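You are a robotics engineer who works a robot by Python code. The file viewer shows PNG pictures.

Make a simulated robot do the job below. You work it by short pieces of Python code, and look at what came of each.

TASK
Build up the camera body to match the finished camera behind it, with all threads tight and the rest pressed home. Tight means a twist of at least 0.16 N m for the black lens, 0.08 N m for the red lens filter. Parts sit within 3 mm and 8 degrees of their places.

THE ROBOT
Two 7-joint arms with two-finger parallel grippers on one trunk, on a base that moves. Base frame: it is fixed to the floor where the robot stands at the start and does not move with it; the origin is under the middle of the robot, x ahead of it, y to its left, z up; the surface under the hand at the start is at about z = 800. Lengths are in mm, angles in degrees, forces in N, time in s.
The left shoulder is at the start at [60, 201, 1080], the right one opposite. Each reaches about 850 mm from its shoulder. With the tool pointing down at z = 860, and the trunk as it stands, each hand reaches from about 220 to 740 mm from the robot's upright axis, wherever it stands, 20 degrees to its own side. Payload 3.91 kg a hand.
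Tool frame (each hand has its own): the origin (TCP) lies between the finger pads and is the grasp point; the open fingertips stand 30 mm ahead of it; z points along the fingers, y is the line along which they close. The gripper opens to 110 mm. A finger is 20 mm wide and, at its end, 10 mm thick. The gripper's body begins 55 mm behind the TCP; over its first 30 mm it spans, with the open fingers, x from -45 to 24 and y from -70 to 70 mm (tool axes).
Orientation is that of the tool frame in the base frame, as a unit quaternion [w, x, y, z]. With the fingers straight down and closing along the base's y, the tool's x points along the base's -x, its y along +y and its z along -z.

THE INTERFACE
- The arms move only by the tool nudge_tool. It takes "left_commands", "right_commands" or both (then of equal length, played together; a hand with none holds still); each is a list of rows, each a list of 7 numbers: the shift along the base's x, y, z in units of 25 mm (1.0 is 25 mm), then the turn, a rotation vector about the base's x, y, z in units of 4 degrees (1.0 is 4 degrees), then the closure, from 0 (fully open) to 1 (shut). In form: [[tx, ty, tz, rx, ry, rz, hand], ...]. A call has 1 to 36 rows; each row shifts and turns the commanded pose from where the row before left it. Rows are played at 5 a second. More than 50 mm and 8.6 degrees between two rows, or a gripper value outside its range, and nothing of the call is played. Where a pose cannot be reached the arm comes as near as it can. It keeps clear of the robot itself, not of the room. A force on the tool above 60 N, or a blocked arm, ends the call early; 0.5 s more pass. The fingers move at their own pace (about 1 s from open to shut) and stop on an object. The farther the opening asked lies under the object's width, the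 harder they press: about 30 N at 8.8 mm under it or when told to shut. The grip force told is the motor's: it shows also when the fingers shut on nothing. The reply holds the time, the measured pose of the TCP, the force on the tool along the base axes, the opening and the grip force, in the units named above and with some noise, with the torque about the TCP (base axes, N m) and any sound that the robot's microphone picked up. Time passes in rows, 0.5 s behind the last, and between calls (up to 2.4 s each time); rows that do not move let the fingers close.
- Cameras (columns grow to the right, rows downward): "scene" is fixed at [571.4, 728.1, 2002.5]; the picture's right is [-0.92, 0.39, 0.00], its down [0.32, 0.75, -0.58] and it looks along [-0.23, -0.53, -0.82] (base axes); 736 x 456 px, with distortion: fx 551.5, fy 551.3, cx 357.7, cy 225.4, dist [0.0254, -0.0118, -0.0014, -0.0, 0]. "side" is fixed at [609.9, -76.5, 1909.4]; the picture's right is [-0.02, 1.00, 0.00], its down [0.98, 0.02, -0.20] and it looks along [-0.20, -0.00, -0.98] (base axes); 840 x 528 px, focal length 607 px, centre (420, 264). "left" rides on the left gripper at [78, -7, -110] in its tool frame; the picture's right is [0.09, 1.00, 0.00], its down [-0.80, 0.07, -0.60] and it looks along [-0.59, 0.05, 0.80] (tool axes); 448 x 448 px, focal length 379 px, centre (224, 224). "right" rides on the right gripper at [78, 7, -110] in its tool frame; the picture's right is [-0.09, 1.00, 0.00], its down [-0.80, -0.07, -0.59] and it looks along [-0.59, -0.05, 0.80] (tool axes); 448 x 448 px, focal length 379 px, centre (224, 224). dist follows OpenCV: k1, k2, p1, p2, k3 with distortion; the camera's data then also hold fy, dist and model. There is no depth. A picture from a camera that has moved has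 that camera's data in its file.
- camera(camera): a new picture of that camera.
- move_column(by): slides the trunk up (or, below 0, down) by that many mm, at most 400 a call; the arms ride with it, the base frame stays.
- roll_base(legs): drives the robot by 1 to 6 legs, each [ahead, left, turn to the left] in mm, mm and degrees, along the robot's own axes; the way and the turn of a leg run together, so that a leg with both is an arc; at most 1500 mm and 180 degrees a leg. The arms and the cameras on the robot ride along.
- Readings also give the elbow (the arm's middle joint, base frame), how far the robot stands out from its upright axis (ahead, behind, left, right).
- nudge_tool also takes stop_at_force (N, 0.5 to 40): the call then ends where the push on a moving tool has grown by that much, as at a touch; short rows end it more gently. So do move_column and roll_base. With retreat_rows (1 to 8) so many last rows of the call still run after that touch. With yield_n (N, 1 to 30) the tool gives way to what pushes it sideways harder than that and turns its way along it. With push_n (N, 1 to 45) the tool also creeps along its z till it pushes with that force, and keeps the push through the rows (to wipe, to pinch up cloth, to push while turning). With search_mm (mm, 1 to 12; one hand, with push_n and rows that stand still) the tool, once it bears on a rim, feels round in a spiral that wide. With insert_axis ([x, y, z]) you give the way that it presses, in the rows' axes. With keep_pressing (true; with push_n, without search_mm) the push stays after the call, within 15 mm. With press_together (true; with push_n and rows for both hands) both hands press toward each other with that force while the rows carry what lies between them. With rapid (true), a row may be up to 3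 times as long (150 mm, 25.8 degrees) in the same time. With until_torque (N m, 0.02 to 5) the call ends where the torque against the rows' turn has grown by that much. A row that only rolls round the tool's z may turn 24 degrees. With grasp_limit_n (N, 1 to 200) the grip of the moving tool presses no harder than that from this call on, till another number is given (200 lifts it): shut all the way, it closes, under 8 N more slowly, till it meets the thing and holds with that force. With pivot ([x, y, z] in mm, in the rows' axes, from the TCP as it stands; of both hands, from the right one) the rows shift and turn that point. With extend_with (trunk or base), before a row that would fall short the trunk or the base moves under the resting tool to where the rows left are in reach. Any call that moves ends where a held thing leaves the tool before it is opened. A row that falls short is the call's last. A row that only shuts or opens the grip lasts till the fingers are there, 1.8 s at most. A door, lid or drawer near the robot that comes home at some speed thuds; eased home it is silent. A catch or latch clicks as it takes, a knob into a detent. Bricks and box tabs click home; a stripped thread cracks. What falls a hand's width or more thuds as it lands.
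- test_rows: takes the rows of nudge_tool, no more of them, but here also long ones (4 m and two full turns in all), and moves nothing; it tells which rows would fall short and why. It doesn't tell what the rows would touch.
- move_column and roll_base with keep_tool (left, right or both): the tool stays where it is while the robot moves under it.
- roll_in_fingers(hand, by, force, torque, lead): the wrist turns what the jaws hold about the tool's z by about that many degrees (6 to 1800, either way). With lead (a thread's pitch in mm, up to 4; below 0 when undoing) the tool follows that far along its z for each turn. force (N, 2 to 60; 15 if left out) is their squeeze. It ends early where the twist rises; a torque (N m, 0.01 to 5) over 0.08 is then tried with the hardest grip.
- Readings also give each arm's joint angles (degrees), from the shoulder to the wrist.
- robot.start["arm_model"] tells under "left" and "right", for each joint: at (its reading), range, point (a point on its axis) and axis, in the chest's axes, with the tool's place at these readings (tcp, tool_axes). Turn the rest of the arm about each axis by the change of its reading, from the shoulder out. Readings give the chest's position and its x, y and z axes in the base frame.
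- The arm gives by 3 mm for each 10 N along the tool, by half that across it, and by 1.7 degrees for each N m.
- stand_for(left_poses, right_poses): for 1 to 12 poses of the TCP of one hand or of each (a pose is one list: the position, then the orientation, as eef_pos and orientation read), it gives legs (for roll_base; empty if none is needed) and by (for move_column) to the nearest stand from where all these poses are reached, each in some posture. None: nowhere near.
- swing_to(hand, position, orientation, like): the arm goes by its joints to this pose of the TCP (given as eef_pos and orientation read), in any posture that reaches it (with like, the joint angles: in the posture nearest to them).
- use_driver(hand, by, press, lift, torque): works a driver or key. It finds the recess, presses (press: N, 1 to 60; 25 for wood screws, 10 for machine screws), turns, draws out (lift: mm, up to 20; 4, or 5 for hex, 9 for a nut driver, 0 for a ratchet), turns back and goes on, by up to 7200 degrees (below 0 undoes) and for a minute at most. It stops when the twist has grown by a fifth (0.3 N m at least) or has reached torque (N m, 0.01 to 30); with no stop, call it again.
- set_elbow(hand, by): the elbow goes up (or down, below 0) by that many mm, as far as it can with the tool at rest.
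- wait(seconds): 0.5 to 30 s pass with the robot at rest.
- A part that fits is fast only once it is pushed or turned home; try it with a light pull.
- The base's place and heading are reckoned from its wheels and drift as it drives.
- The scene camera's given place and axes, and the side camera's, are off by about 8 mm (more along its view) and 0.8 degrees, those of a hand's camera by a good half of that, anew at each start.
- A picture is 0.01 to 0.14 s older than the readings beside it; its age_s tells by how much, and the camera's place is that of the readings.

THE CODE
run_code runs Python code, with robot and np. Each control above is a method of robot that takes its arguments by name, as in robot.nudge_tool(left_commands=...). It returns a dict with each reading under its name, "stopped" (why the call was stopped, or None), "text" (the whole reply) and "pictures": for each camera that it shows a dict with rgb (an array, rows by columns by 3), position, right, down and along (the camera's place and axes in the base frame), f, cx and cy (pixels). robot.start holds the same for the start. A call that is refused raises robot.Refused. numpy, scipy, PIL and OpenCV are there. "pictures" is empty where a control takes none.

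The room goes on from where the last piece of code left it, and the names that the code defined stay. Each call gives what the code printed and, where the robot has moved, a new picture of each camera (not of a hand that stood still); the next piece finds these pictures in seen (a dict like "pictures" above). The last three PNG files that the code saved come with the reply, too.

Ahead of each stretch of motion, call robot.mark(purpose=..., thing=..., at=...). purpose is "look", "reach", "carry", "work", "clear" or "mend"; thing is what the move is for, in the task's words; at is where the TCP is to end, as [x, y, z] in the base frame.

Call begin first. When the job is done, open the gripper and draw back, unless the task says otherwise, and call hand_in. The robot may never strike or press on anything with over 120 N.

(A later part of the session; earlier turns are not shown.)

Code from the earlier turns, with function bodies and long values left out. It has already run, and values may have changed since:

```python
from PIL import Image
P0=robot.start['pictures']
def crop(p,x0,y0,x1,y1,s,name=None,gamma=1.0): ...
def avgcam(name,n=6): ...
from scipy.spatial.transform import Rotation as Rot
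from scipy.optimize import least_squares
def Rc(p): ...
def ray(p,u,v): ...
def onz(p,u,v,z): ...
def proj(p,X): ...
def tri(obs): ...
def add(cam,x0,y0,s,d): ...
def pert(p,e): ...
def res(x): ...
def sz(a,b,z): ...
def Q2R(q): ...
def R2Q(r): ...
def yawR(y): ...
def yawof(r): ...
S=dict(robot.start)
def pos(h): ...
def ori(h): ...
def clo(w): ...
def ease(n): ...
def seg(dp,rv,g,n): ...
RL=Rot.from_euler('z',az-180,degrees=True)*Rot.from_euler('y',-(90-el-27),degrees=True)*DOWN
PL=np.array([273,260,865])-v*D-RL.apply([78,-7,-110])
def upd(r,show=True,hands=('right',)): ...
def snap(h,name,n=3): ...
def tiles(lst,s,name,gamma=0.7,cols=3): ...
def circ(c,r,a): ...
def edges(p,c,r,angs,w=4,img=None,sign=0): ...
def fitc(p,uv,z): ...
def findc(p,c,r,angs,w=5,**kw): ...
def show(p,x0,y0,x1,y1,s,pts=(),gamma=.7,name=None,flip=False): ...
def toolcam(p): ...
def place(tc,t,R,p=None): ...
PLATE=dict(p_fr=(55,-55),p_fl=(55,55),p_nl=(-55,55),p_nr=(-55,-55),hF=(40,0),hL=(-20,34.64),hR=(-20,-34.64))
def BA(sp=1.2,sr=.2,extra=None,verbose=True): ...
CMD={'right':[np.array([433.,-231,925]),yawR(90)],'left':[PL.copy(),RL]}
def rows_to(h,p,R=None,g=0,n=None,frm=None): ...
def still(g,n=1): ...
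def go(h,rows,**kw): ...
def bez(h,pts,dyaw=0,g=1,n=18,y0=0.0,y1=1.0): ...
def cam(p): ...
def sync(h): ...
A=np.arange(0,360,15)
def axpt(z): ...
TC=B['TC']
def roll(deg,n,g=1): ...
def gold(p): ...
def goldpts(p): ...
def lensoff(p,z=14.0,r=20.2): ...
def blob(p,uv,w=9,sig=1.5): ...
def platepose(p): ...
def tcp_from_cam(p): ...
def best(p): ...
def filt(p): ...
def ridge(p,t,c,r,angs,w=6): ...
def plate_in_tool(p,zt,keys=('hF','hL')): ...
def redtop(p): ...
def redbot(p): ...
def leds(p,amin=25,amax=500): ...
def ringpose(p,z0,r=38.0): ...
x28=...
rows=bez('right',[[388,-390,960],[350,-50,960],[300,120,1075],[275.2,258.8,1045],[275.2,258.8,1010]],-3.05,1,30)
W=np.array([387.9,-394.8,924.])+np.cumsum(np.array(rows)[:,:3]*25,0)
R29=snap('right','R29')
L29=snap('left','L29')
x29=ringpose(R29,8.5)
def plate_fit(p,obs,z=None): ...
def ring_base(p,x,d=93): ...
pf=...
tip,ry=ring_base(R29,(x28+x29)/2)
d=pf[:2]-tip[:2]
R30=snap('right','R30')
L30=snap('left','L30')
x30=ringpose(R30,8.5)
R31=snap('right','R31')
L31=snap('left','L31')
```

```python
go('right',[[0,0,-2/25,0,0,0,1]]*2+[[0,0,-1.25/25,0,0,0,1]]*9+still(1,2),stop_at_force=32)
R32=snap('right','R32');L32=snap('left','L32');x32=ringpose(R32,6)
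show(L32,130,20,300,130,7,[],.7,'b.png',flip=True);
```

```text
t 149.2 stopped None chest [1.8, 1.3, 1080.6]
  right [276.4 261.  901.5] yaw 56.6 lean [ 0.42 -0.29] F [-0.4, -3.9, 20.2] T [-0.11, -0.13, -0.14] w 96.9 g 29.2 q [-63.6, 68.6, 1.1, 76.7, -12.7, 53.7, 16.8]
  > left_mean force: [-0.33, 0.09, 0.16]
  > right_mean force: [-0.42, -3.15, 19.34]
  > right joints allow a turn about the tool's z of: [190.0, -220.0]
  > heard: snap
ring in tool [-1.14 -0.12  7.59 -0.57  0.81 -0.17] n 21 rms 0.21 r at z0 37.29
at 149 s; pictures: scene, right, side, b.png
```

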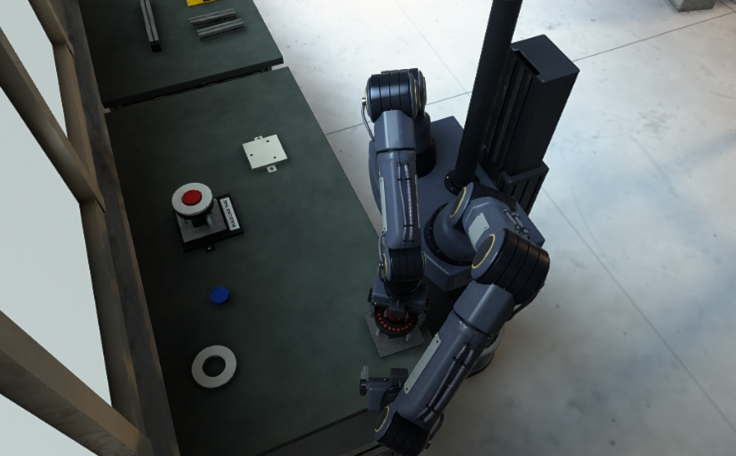

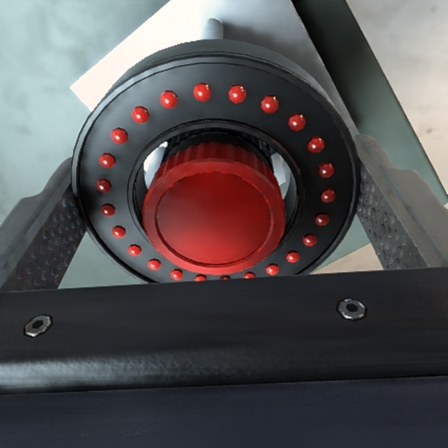

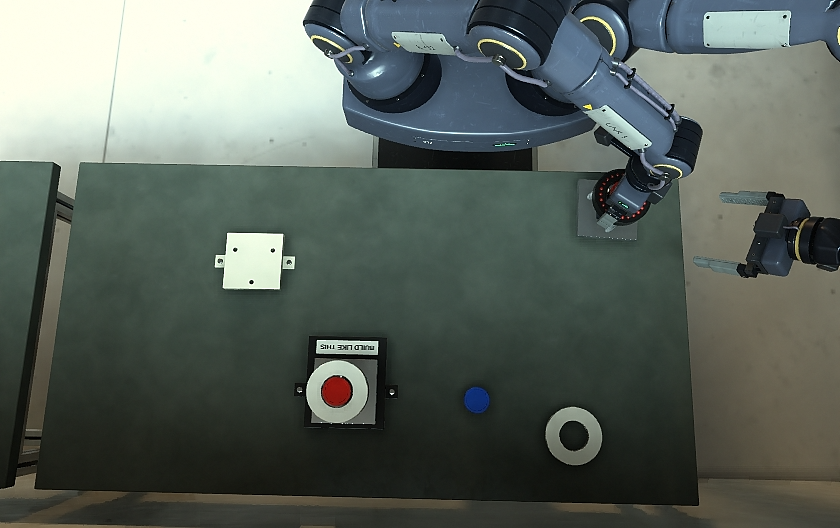

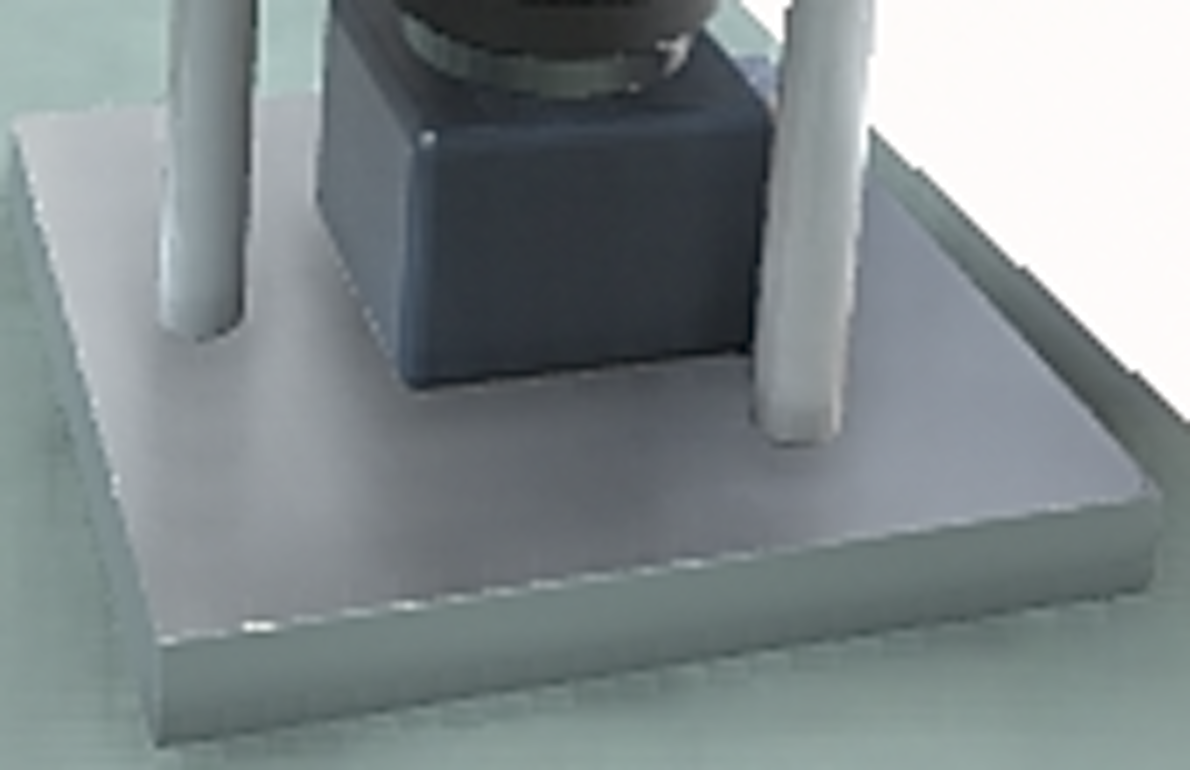

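```python
go('right',[[0,0,4/25,0,0,0,1]]*2+[[0,0,1.6/25,0,0,0,1]]*3+still(1,2))
L33=snap('left','L33')
show(L33,130,20,300,130,7,[],.7,'b.png',flip=True)
SD33=snap('side','SD33',4);SC33=snap('scene','SC33',4)
sd=cam(SD33)
e,c,r_=findc(sd,[684.9,185.8,810.5],49.5,A,3,sign=-1)
L0=dict(P0['left'],cam='left',tcp=np.array(robot.start['left_eef_pos']),R=Q2R(robot.start['left_orientation']))
Image.fromarray(np.hstack([crop(SC33,185,338,245,398,10,None,.6),crop(L0,145,205,235,265,10,None,.8)])).save('a.png')
```

```text
t 150.8 stopped None chest [1.1, 2.3, 1079.8]
  right [276.1 258.7 902.5] yaw 56.8 lean [-0.04 -0.41] F [-0.2, -0.4, -7.5] T [-0.03, 0.01, 0.0] w 96.8 g 29.4 q [-63.4, 68.1, 1.4, 77.2, -12.6, 53.8, 16.5]
  > left_mean force: [-0.2, -0.32, 0.08]
  > right_mean force: [-0.7, -0.11, -8.48]
  > right joints allow a turn about the tool's z of: [190.0, -220.0]
circle [685.47 185.89 810.5 ] 48.85 0.15
at 151 s; pictures: scene, side, b.png, a.png
```

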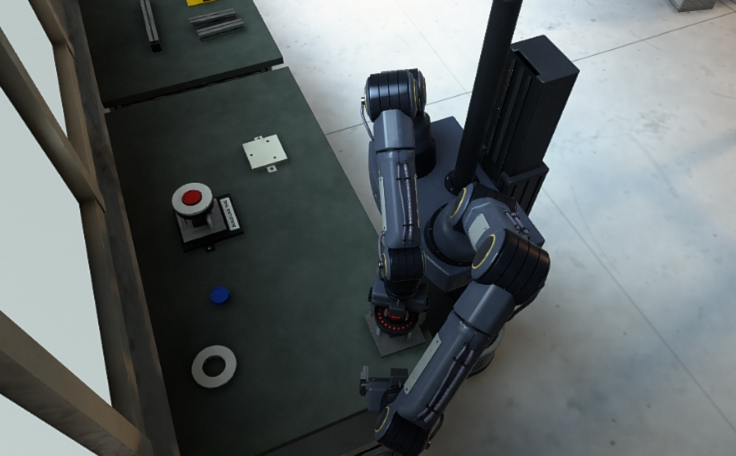

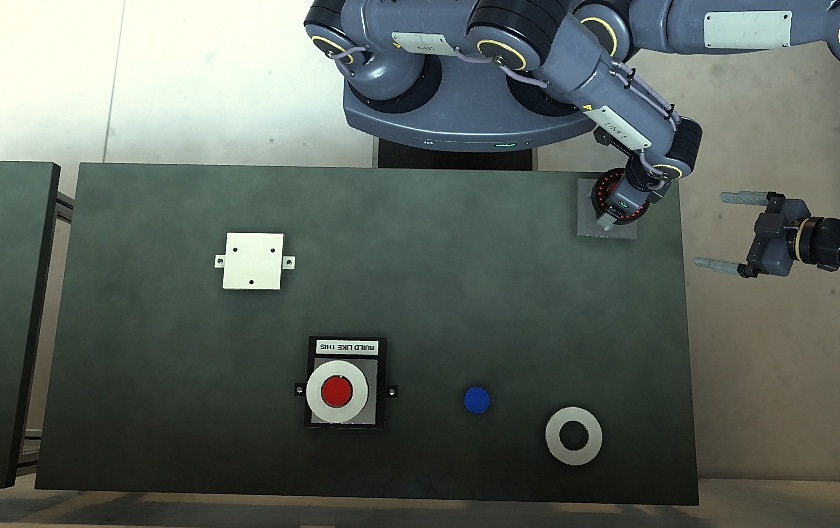

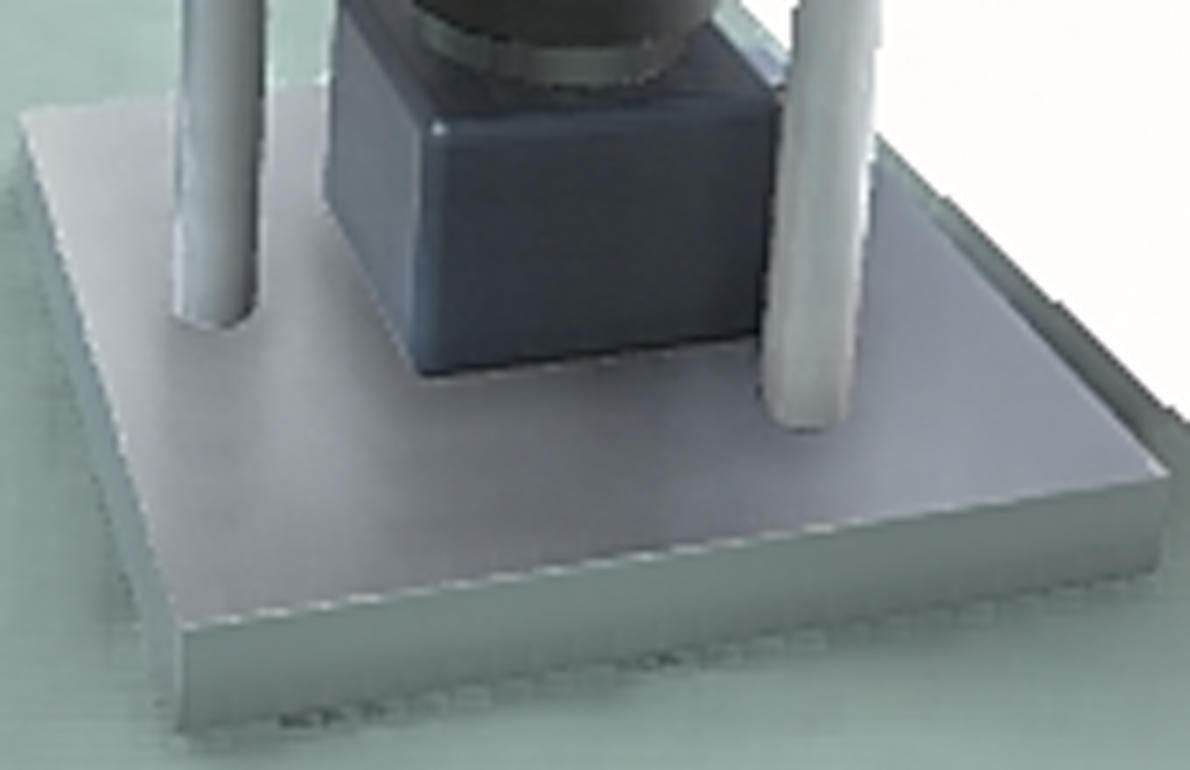

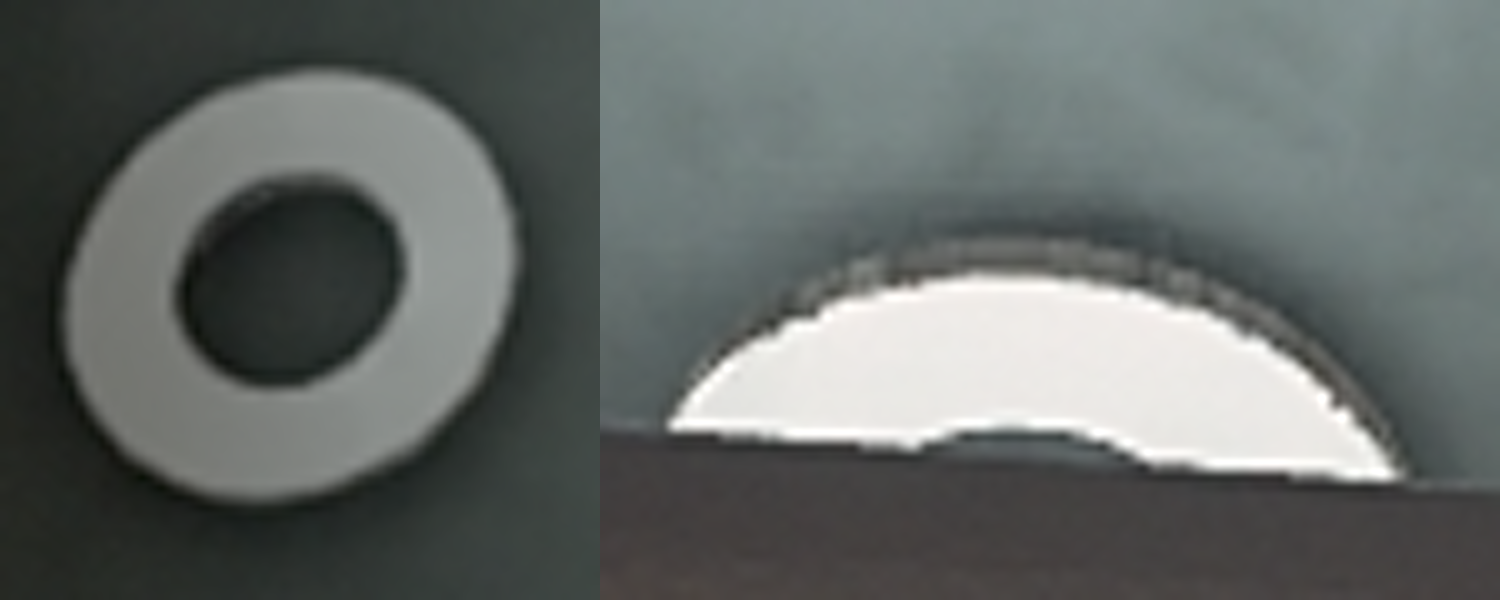

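```python
go('right',[[0,0,-1.7/25,0,0,0,1]]*2)
robot.mark(purpose='clear',thing='ring light',at=[276,259,965])
go('right',still(0,1)+[[0,0,z/25,0,0,0,0] for z in(10,18,20,17)])
R34=snap('right','R34');L34=snap('left','L34');print(best(R34)[0]);x34=ringpose(R34,72);ring_base(R34,x34,0)
show(L34,125,15,305,230,5,[],.65,'a.png',flip=True)
CMD['left']=[PL.copy(),RL];CMD['right']=best(R34)
Lr=rows_to('left',[685.3,185.9,880],yawR(-90),0,14)
Rr=rows_to('right',[390,-150,1030],yawR(30),0,14)
print(robot.test_rows(left_commands=Lr+seg([0,0,-49],[0,0,0],0,1)+seg([0,0,49],[0,0,0],0,1)+seg([-410,73,80],[0,0,0],0,1)+seg([0,0,-50],[0,0,0],0,1),right_commands=Rr+still(0,4))['text'])
```

```text
t 151.3 stopped None chest [1.0, 2.1, 1080.0]
  right [274.4 259.8 901.8] yaw 56.8 lean [-0.04 -0.41] F [-0.3, -1.8, -3.2] T [0.07, 0.02, -0.04] w 96.8 g 29.1 q [-63.5, 68.3, 1.4, 77.2, -12.6, 53.7, 16.6]
  > right joints allow a turn about the tool's z of: [190.0, -220.0]
t 153.2 stopped None chest [0.8, 2.0, 1079.9]
  right [273.7 260.6 965.8] yaw 56.8 lean [-0.04 -0.41] F [0.0, -0.5, -0.4] T [0.01, 0.02, 0.03] w 110.1 g 0.2 q [-64.1, 62.3, 2.3, 75.0, -11.8, 62.0, 15.9]
  > right joints allow a turn about the tool's z of: [190.0, -210.0]
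[274.21869324 260.59981575 965.90690264]
ring in tool [-2.08 -0.14 71.19 -0.51  0.53 -0.37] n 24 rms 0.09 r at z0 38.09
peg centre [275.46 261.71 894.71] yaw -2.83 lean [-0.73 -0.61]
every row is in reach
at 153 s; pictures: scene, right, side, a.png
```

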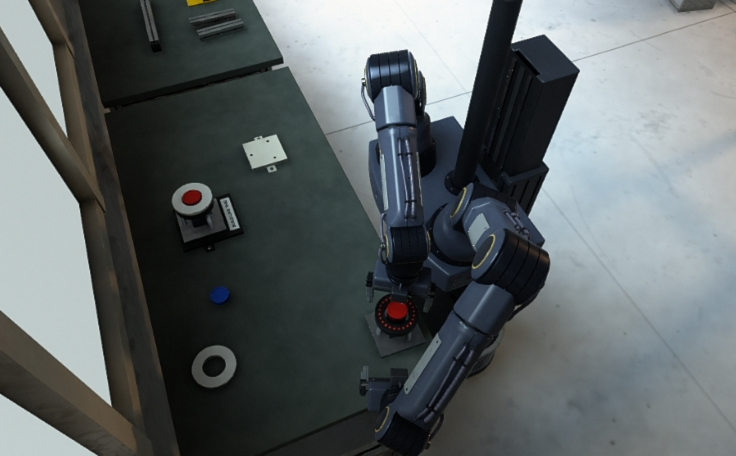

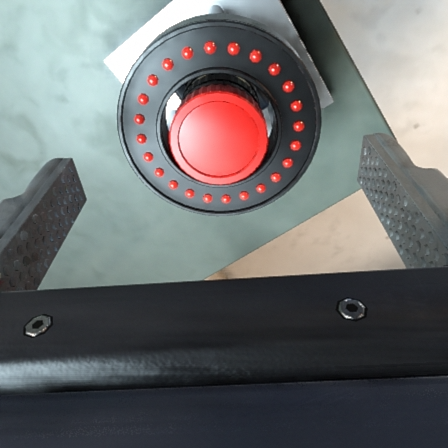

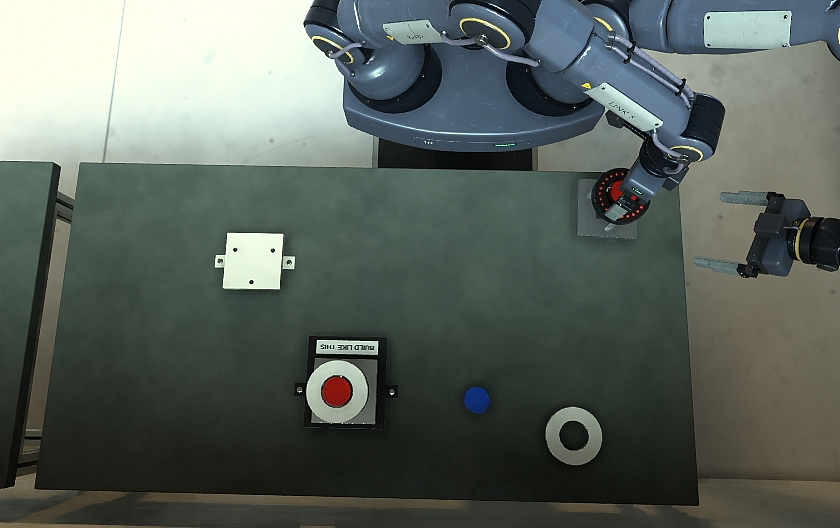

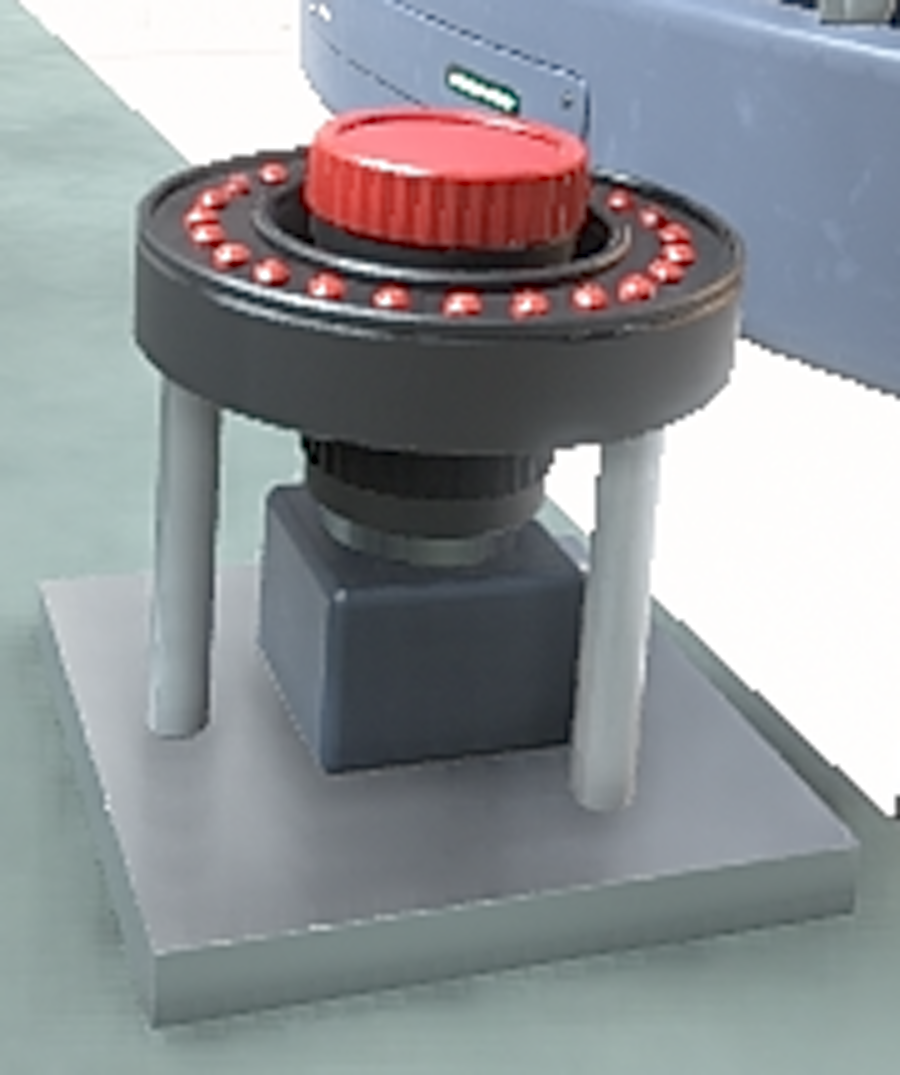

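```python
robot.mark(purpose='reach',thing='white diffuser ring',at=[685.3,185.9,880])
upd(robot.nudge_tool(left_commands=Lr,right_commands=Rr),hands=('left','right'))
L35=snap('left','L35');bp,bR=best(L35);print(bp,bR.apply([0,0,57.3]))
c35=place(TC['left'],bp,bR,L35)
e,c,r_=findc(c35,[685.3,185.9,811],49,np.arange(195,346,10),8,sign=-1)
e2,c2,r2=findc(c35,[685.3,185.9,811],25,np.arange(10,171,10),8,sign=1)
show(L35,70,0,380,250,4,[e,e2,proj(c35,circ(c,r_,A))],name='a.png');
```

```text
t 157.3 stopped None chest [2.6, -0.4, 1079.7]
  left [684.1 185.5 880.8] yaw -90.0 lean [-0.24 -0.24] F [0.4, 0.4, -0.2] T [0.0, -0.03, -0.03] w 110.0 g 0.1 q [-3.2, 73.6, -6.2, 34.2, -14.5, 73.4, -84.4]
  right [ 392.2 -151.2 1031.4] yaw 30.1 lean [0.11 0.03] F [-0.1, -1.2, 1.5] T [0.02, 0.0, 0.0] w 110.1 g 0.1 q [-29.8, 17.6, -15.1, 111.2, -17.7, 58.1, -4.7]
  > left joints allow a turn about the tool's z of: [90.0, -270.0]
  > right joints allow a turn about the tool's z of: [250.0, -180.0]
[683.49102211 186.12787002 879.64227224] [ -0.19354024  -0.23182374 -57.29920418]
circle [685.72 186.5  811.  ] 48.05 0.05
circle [685.65 186.73 811.  ] 25.02 0.02
at 157 s; pictures: scene, right, left, side, a.png
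```

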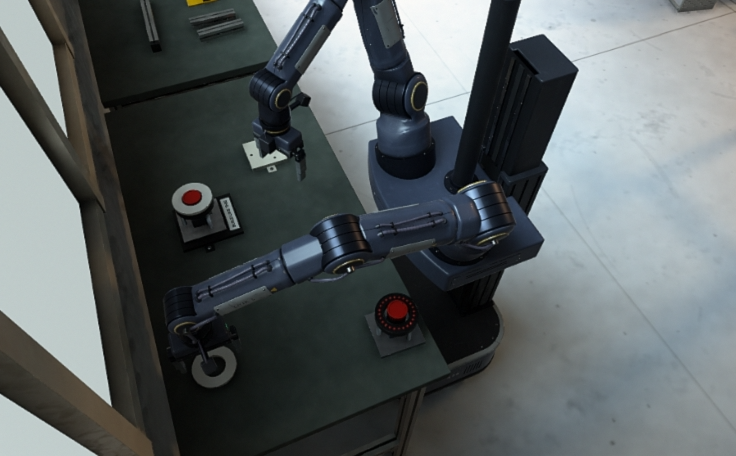

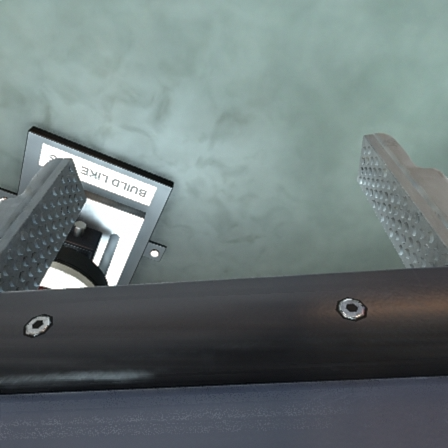

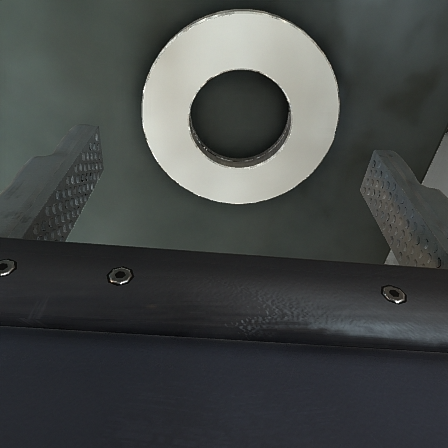

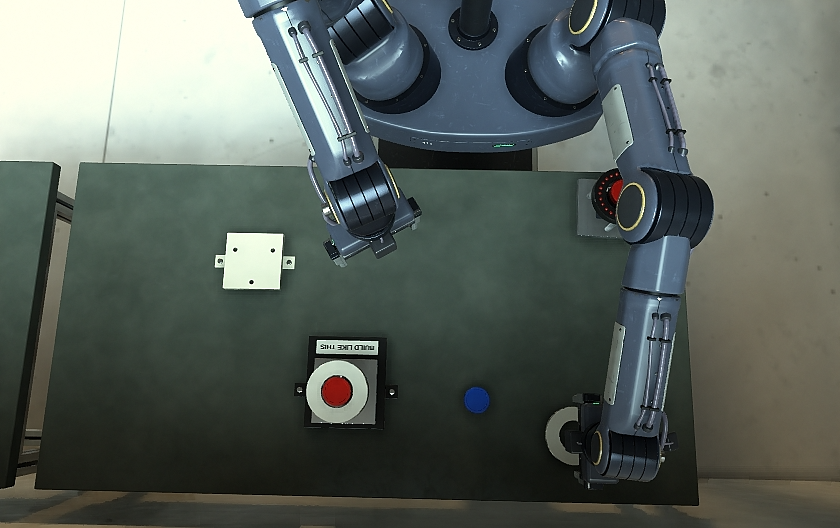

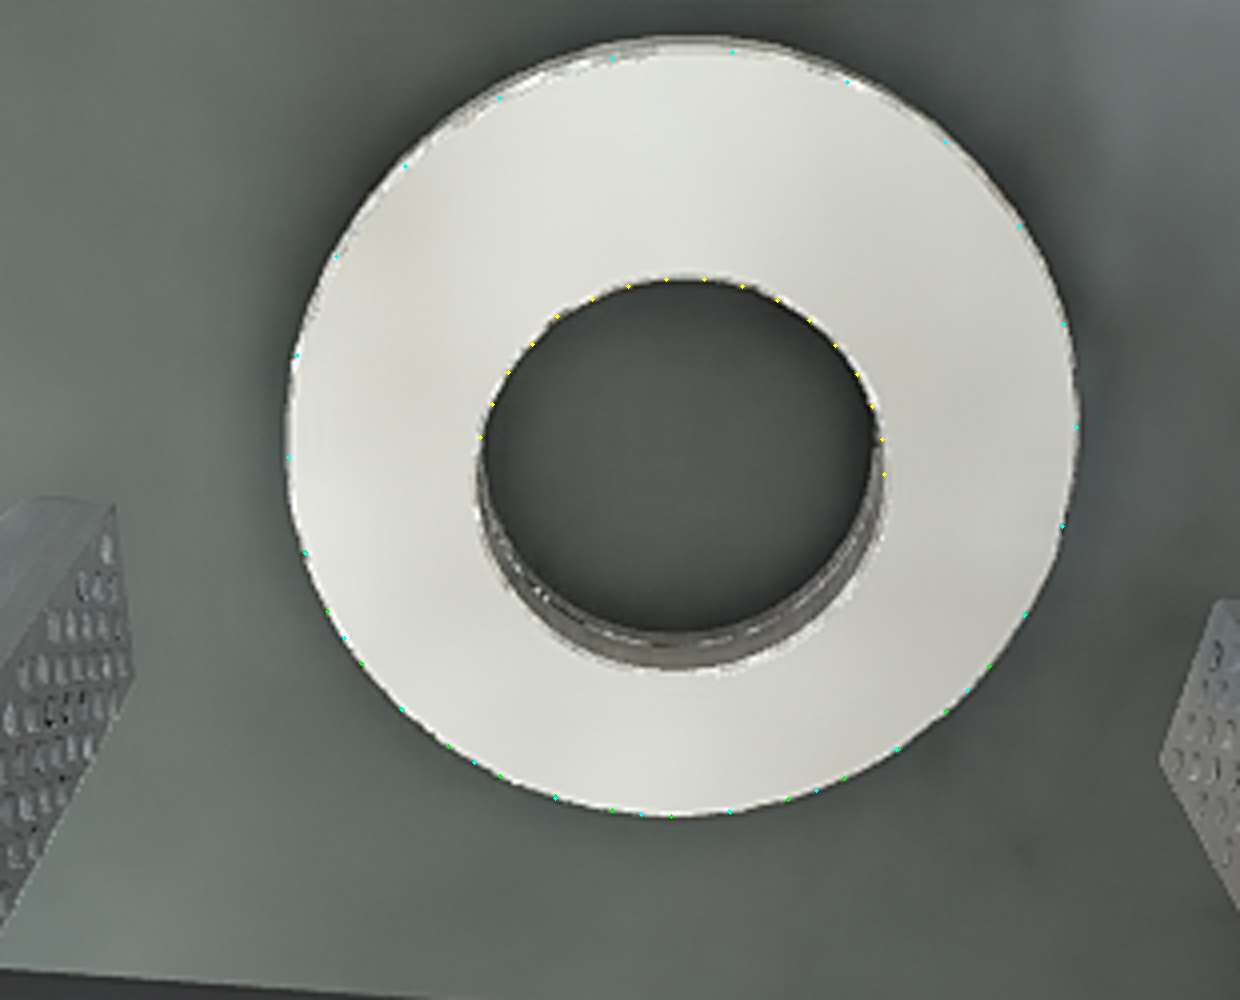

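```python
CMD['left']=[np.array([683.8,185.9,880.2]),Rot.concatenate([bR,yawR(-90)]).mean()]
robot.mark(purpose='reach',thing='white diffuser ring',at=[685.7,186.6,835])
go('left',rows_to('left',[685.7,186.6,835],yawR(-90),0,5))
L36=snap('left','L36');print(best(L36)[0])
def difpose(p,z0=24,w=6,inner=True):
    t=dict(TC['left'],rgb=p['rgb'])
    e=edges(t,[0,0,z0],48,np.r_[np.arange(110,140,4),np.arange(222,250,4)],w,sign=-1)
    e=e[e[:,1]<236+e[:,0]*0.068-2]
    e2=edges(t,[0,0,z0],25,np.arange(-80,81,10),w,sign=1,img=p['rgb'][...,1])
    def res(x): return np.r_[[np.linalg.norm(onz(t,u,v,x[2])[:2]-x[:2])-48.05 for u,v in e],[np.linalg.norm(onz(t,u,v,x[2])[:2]-x[:2])-25.15 for u,v in e2]]
    s=least_squares(res,[0,0,z0],loss='soft_l1',f_scale=.15);print('diffuser in tool',s.x.round(2),np.median(abs(s.fun)).round(2),len(e));return s.x,t,np.vstack([e,e2])
x36,t,e=difpose(L36)
show(t,70,40,400,280,4,[e,proj(t,circ(x36,48.05,A))],name='a.png');
```

```text
t 158.7 stopped None chest [2.6, -0.4, 1079.7]
  left [686.  186.9 833.8] yaw -90.0 lean [-0.24 -0.24] F [-0.3, -0.4, -0.4] T [-0.02, 0.0, 0.01] w 110.0 g 0.1 q [-1.5, 79.0, -6.1, 31.0, -14.7, 70.8, -84.9]
  > left joints allow a turn about the tool's z of: [90.0, -270.0]
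[686.65941698 187.61677467 833.29009244]
diffuser in tool [-0.97 -1.49 23.56] 0.08 15
at 159 s; pictures: scene, left, side, a.png
```

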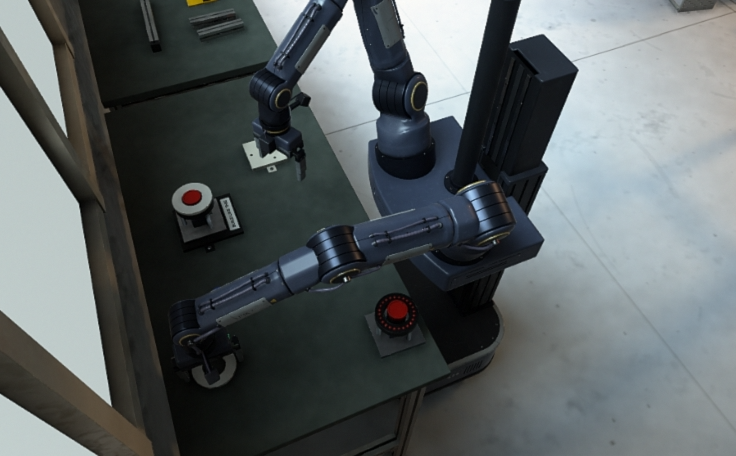

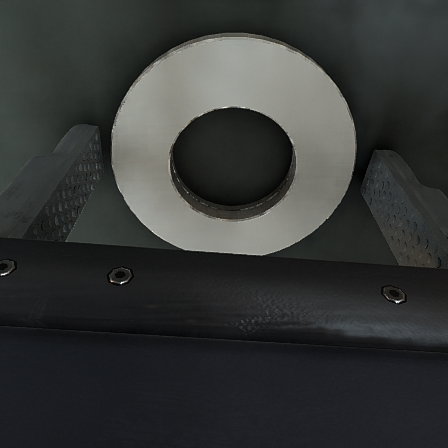

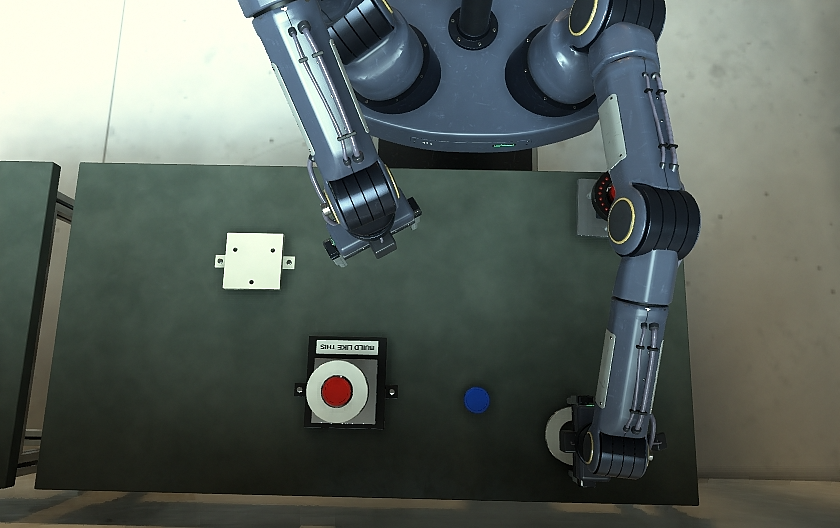

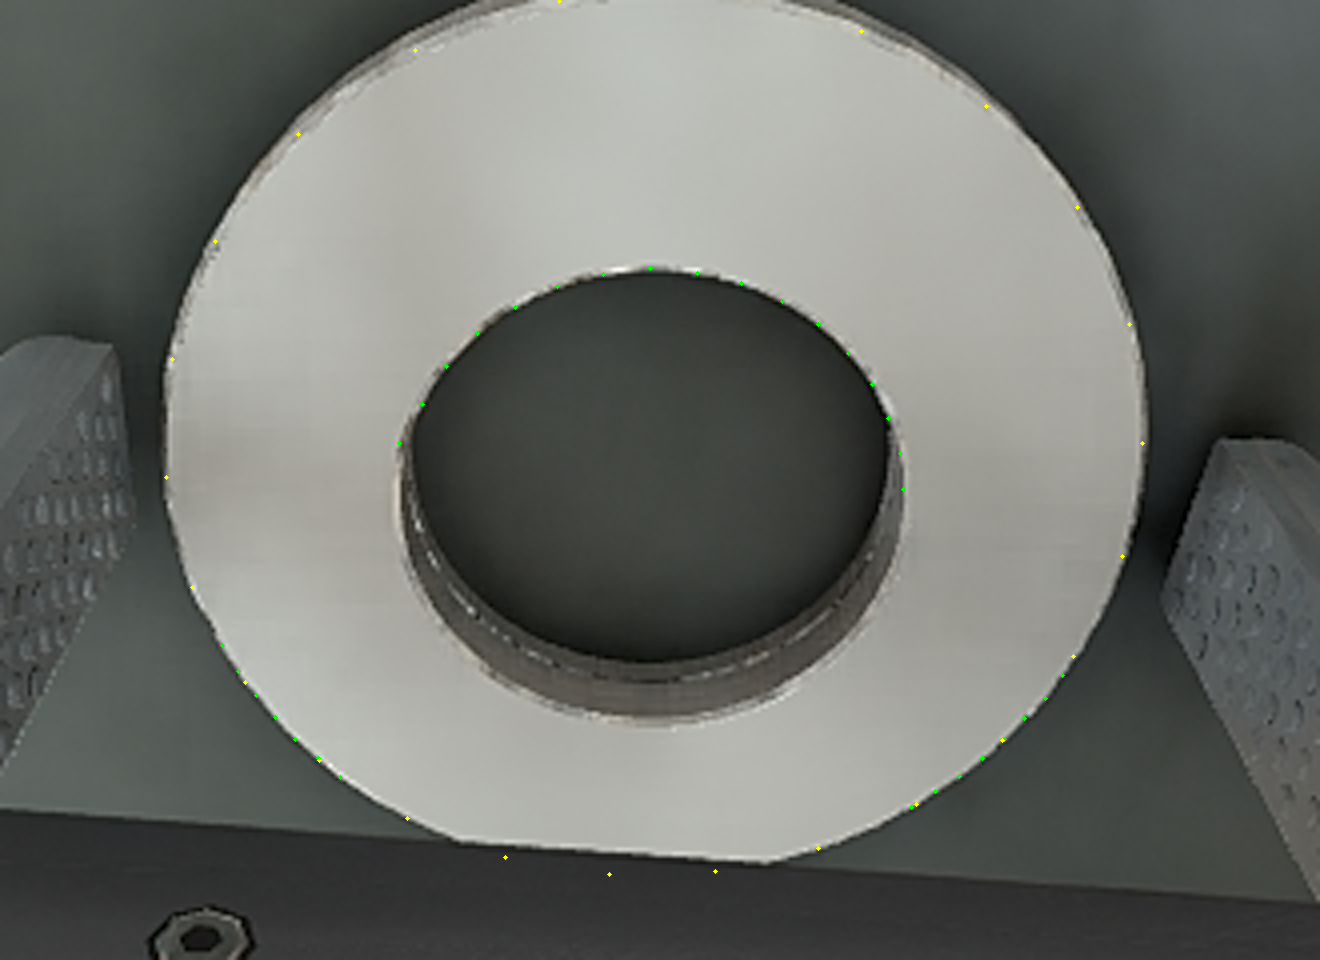

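```python
go('left',[[-1.2/25,-0.8/25,0,0,0,0,clo(102)]]+still(1,3))
L37=snap('left','L37');x37,t,e=difpose(L37)
assert 93<S['left_gripper_width']<99
CMD['left']=[np.array([685.0,186.3,834.5]),yawR(-90)]
robot.mark(purpose='carry',thing='white diffuser ring',at=[275.3,261,925])
rows=rows_to('left',[685,186.3,850],None,1,3)+bez('left',[[620,195,865],[480,225,900],[420,235,1000],[275.3,261,975],[275.3,261,951]],0,1,24)
W=np.array([685.0,186.3,834.5])+np.cumsum(np.array(rows)[:,:3]*25,0); print([(int(np.hypot(w[0]-275,w[1]-261)),int(w[2])) for w in W[-11:]])
assert all(w[2]>950 for w in W if np.hypot(w[0]-275,w[1]-261)<125)
go('left',rows)
L38=snap('left','L38');print(best(L38)[0])
crop(L38,70,0,400,270,4,'a.png',.8);
```

```text
t 160.1 stopped None chest [2.6, -0.5, 1079.7]
  left [685.2 185.8 835.1] yaw -89.6 lean [-0.08 -0.08] F [-0.3, -0.3, 0.5] T [0.01, -0.01, 0.02] w 95.8 g 30.0 q [-1.8, 78.6, -6.3, 32.0, -14.8, 70.3, -84.1]
  > left_mean force: [-0.09, -0.06, 0.32]
  > right_mean force: [-0.35, -0.01, -0.13]
  > left joints allow a turn about the tool's z of: [90.0, -270.0]
diffuser in tool [-0.04 -0.09 23.29] 0.12 15
[(166, 942), (145, 949), (124, 956), (104, 961), (84, 965), (65, 967), (47, 967), (31, 966), (17, 963), (6, 958), (0, 951)]
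t 165.8 stopped None chest [0.9, -0.1, 1079.0]
  left [274.4 260.3 951.5] yaw -89.7 lean [-0.08 -0.08] F [0.0, -0.2, -0.1] T [0.03, 0.02, 0.02] w 95.8 g 30.4 q [-8.1, 3.8, -16.3, 138.0, -30.4, 39.4, -74.0]
  > left joints allow a turn about the tool's z of: [100.0, -250.0]
[274.2435014  260.53117137 951.06652645]
at 166 s; pictures: scene, left, side, a.png
```

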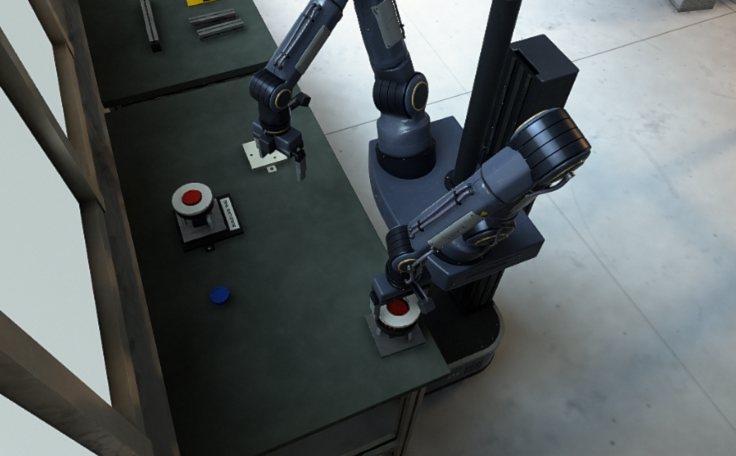

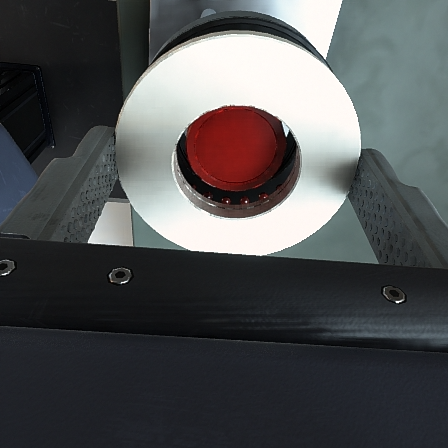

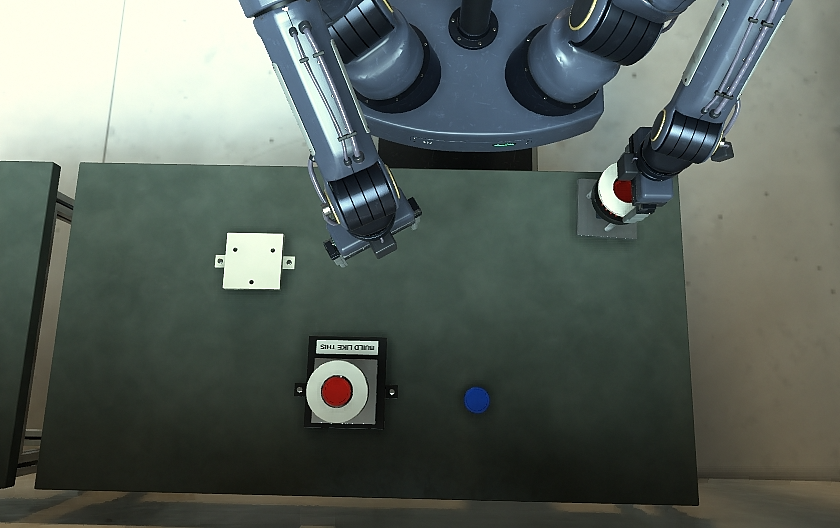

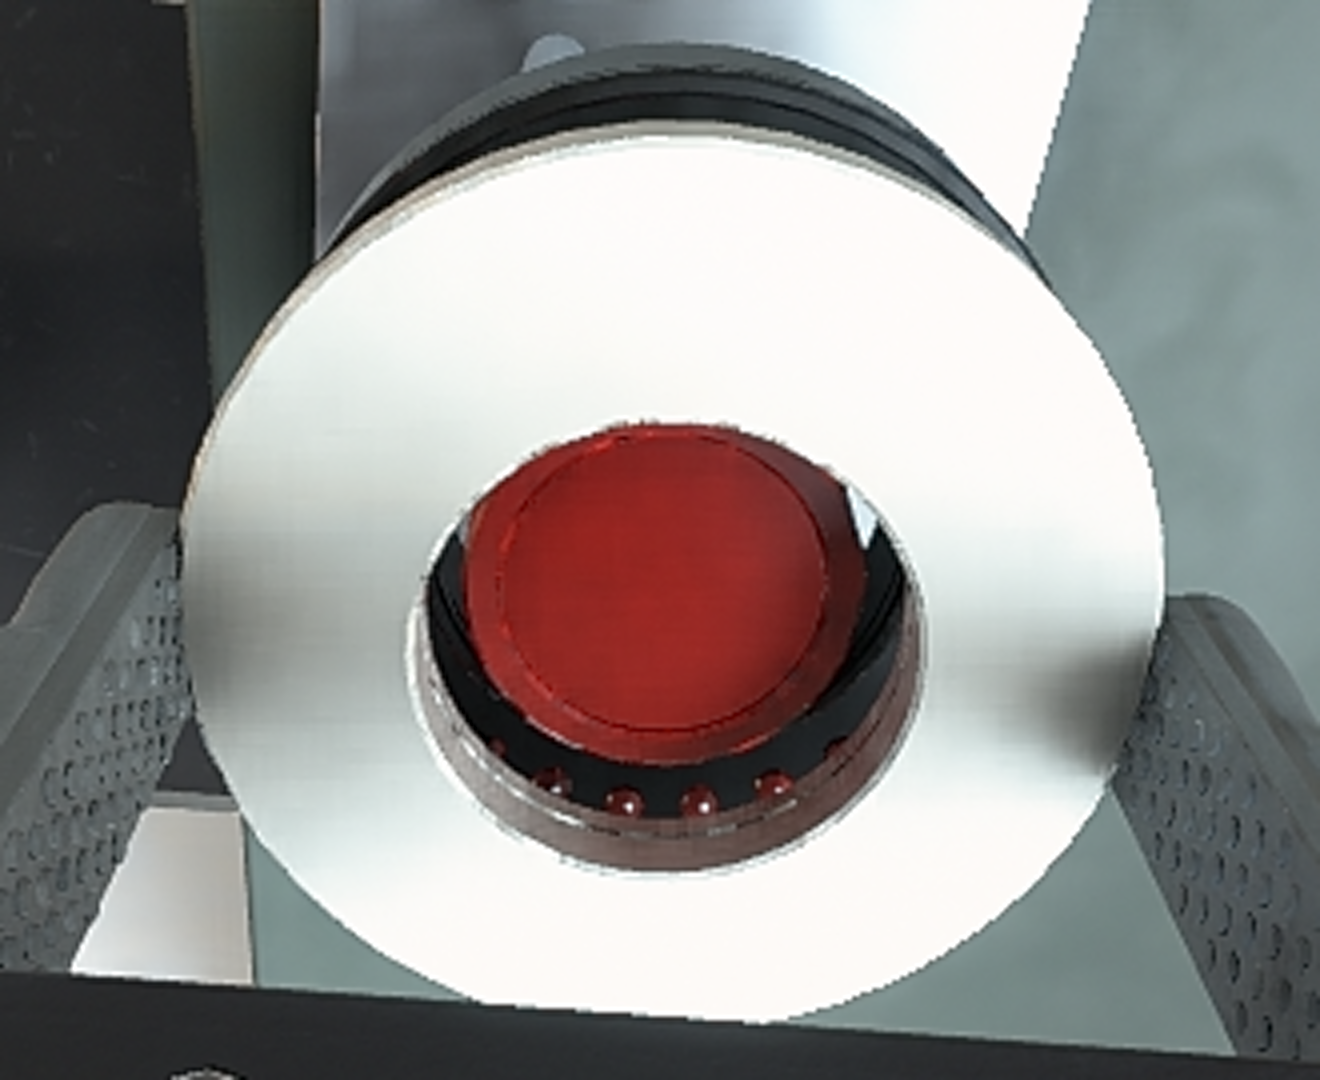

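```python
x38,t,e=difpose(L38,23.3,3)
rg=L38['rgb'][...,0]-L38['rgb'][...,1]
ef,c,r_=findc(t,[0,0,43.5],22.3,np.arange(80,281,10),6,img=rg,sign=-1)
for z in (42,43,44,45): print(z,fitc(t,ef,z)[:2])
er,c2,r2=findc(t,[0,0,75],48.3,np.r_[np.arange(-50,-22,5),np.arange(-10,56,5)],5,sign=1)
LD=np.array([(551,783),(624,803),(699,803),(772,786)])/4+[70,0]
Y=np.array([onz(t,u,v,56.5) for u,v in LD]);print(Y.round(1),np.linalg.norm(Y[:,:2],axis=1).round(1),np.linalg.norm(np.diff(Y,axis=0),axis=1).round(2))
show(t,70,0,400,270,4,[e,ef,er],name='a.png');
```

```text
diffuser in tool [-0.06  0.05 23.4 ] 0.11 15
circle [-1.26  0.11 43.5 ] 22.08 0.09
42 (array([-0.55590292, -0.00266721, 42.        ]), np.float64(21.869948779092056))
43 (array([-1.02855066,  0.06922581, 43.        ]), np.float64(22.013051638630518))
44 (array([-1.50119834,  0.14111853, 44.        ]), np.float64(22.156154546324743))
45 (array([-1.97384599,  0.21301094, 45.        ]), np.float64(22.29925748593985))
circle [ 2.72  2.03 75.  ] 45.63 0.21
[[-35.4 -10.7  56.5]
 [-37.6  -0.9  56.5]
 [-36.7   9.   56.5]
 [-33.2  18.1  56.5]] [37.  37.6 37.8 37.8] [10.04  9.89  9.83]
at 166 s; pictures: a.png
```

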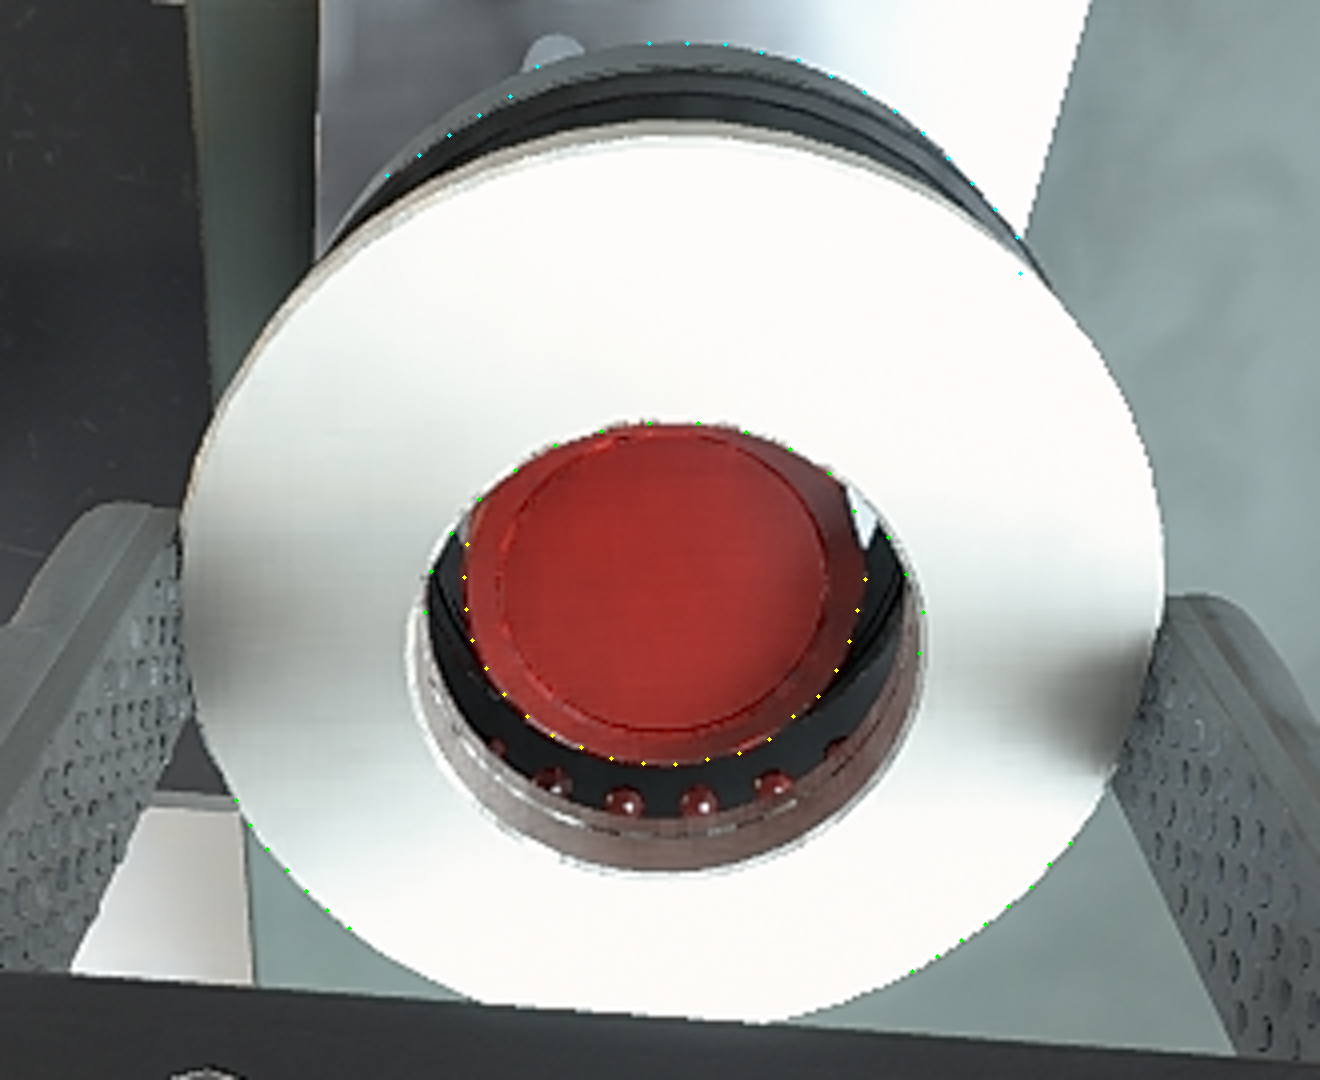

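```python
robot.mark(purpose='work',thing='white diffuser ring',at=[275,260.3,925])
go('left',[[0.6/25,-0.3/25,-4/25,0,0,0,1]]+[[0,0,-5/25,0,0,0,1]]*3+[[0,0,-1.3/25,0,0,0,1]]*9,stop_at_force=6)
L39=snap('left','L39');print(best(L39)[0])
x39,t,e=difpose(L39,23.3,3)
rg=L39['rgb'][...,0]-L39['rgb'][...,1]
ef,c,r_=findc(t,[0,0,best(L39)[0][2]-907.5],22.3,np.arange(90,271,10),6,img=rg,sign=-1)
show(t,70,0,400,270,4,[e,ef],name='a.png');
```

```text
t 168.0 stopped stopped in row 9 (left hand): the force on the tool changed by as much as was asked; the commanded pose now lies on the row's line, as far along as the tool got chest [1.0, -0.1, 1078.9]
  left [276.2 260.4 931.2] yaw -89.6 lean [-0.08 -0.08] F [-0.7, -0.1, -0.1] T [-0.03, -0.01, 0.0] w 95.8 g 29.5 q [-6.7, 8.4, -17.3, 138.9, -32.2, 33.6, -72.9]
  > left joints allow a turn about the tool's z of: [100.0, -340.0]
  > stopped in row 9 (left hand): the force on the tool changed by as much as was asked; the commanded pose now lies on the row's line, as far along as the tool got
[275.8444697  260.58001436 930.62027184]
diffuser in tool [-0.97  0.06 25.45] 0.2 15
circle [-1.56 -1.25 23.12] 22.17 0.05
at 168 s; pictures: scene, left, side, a.png
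```

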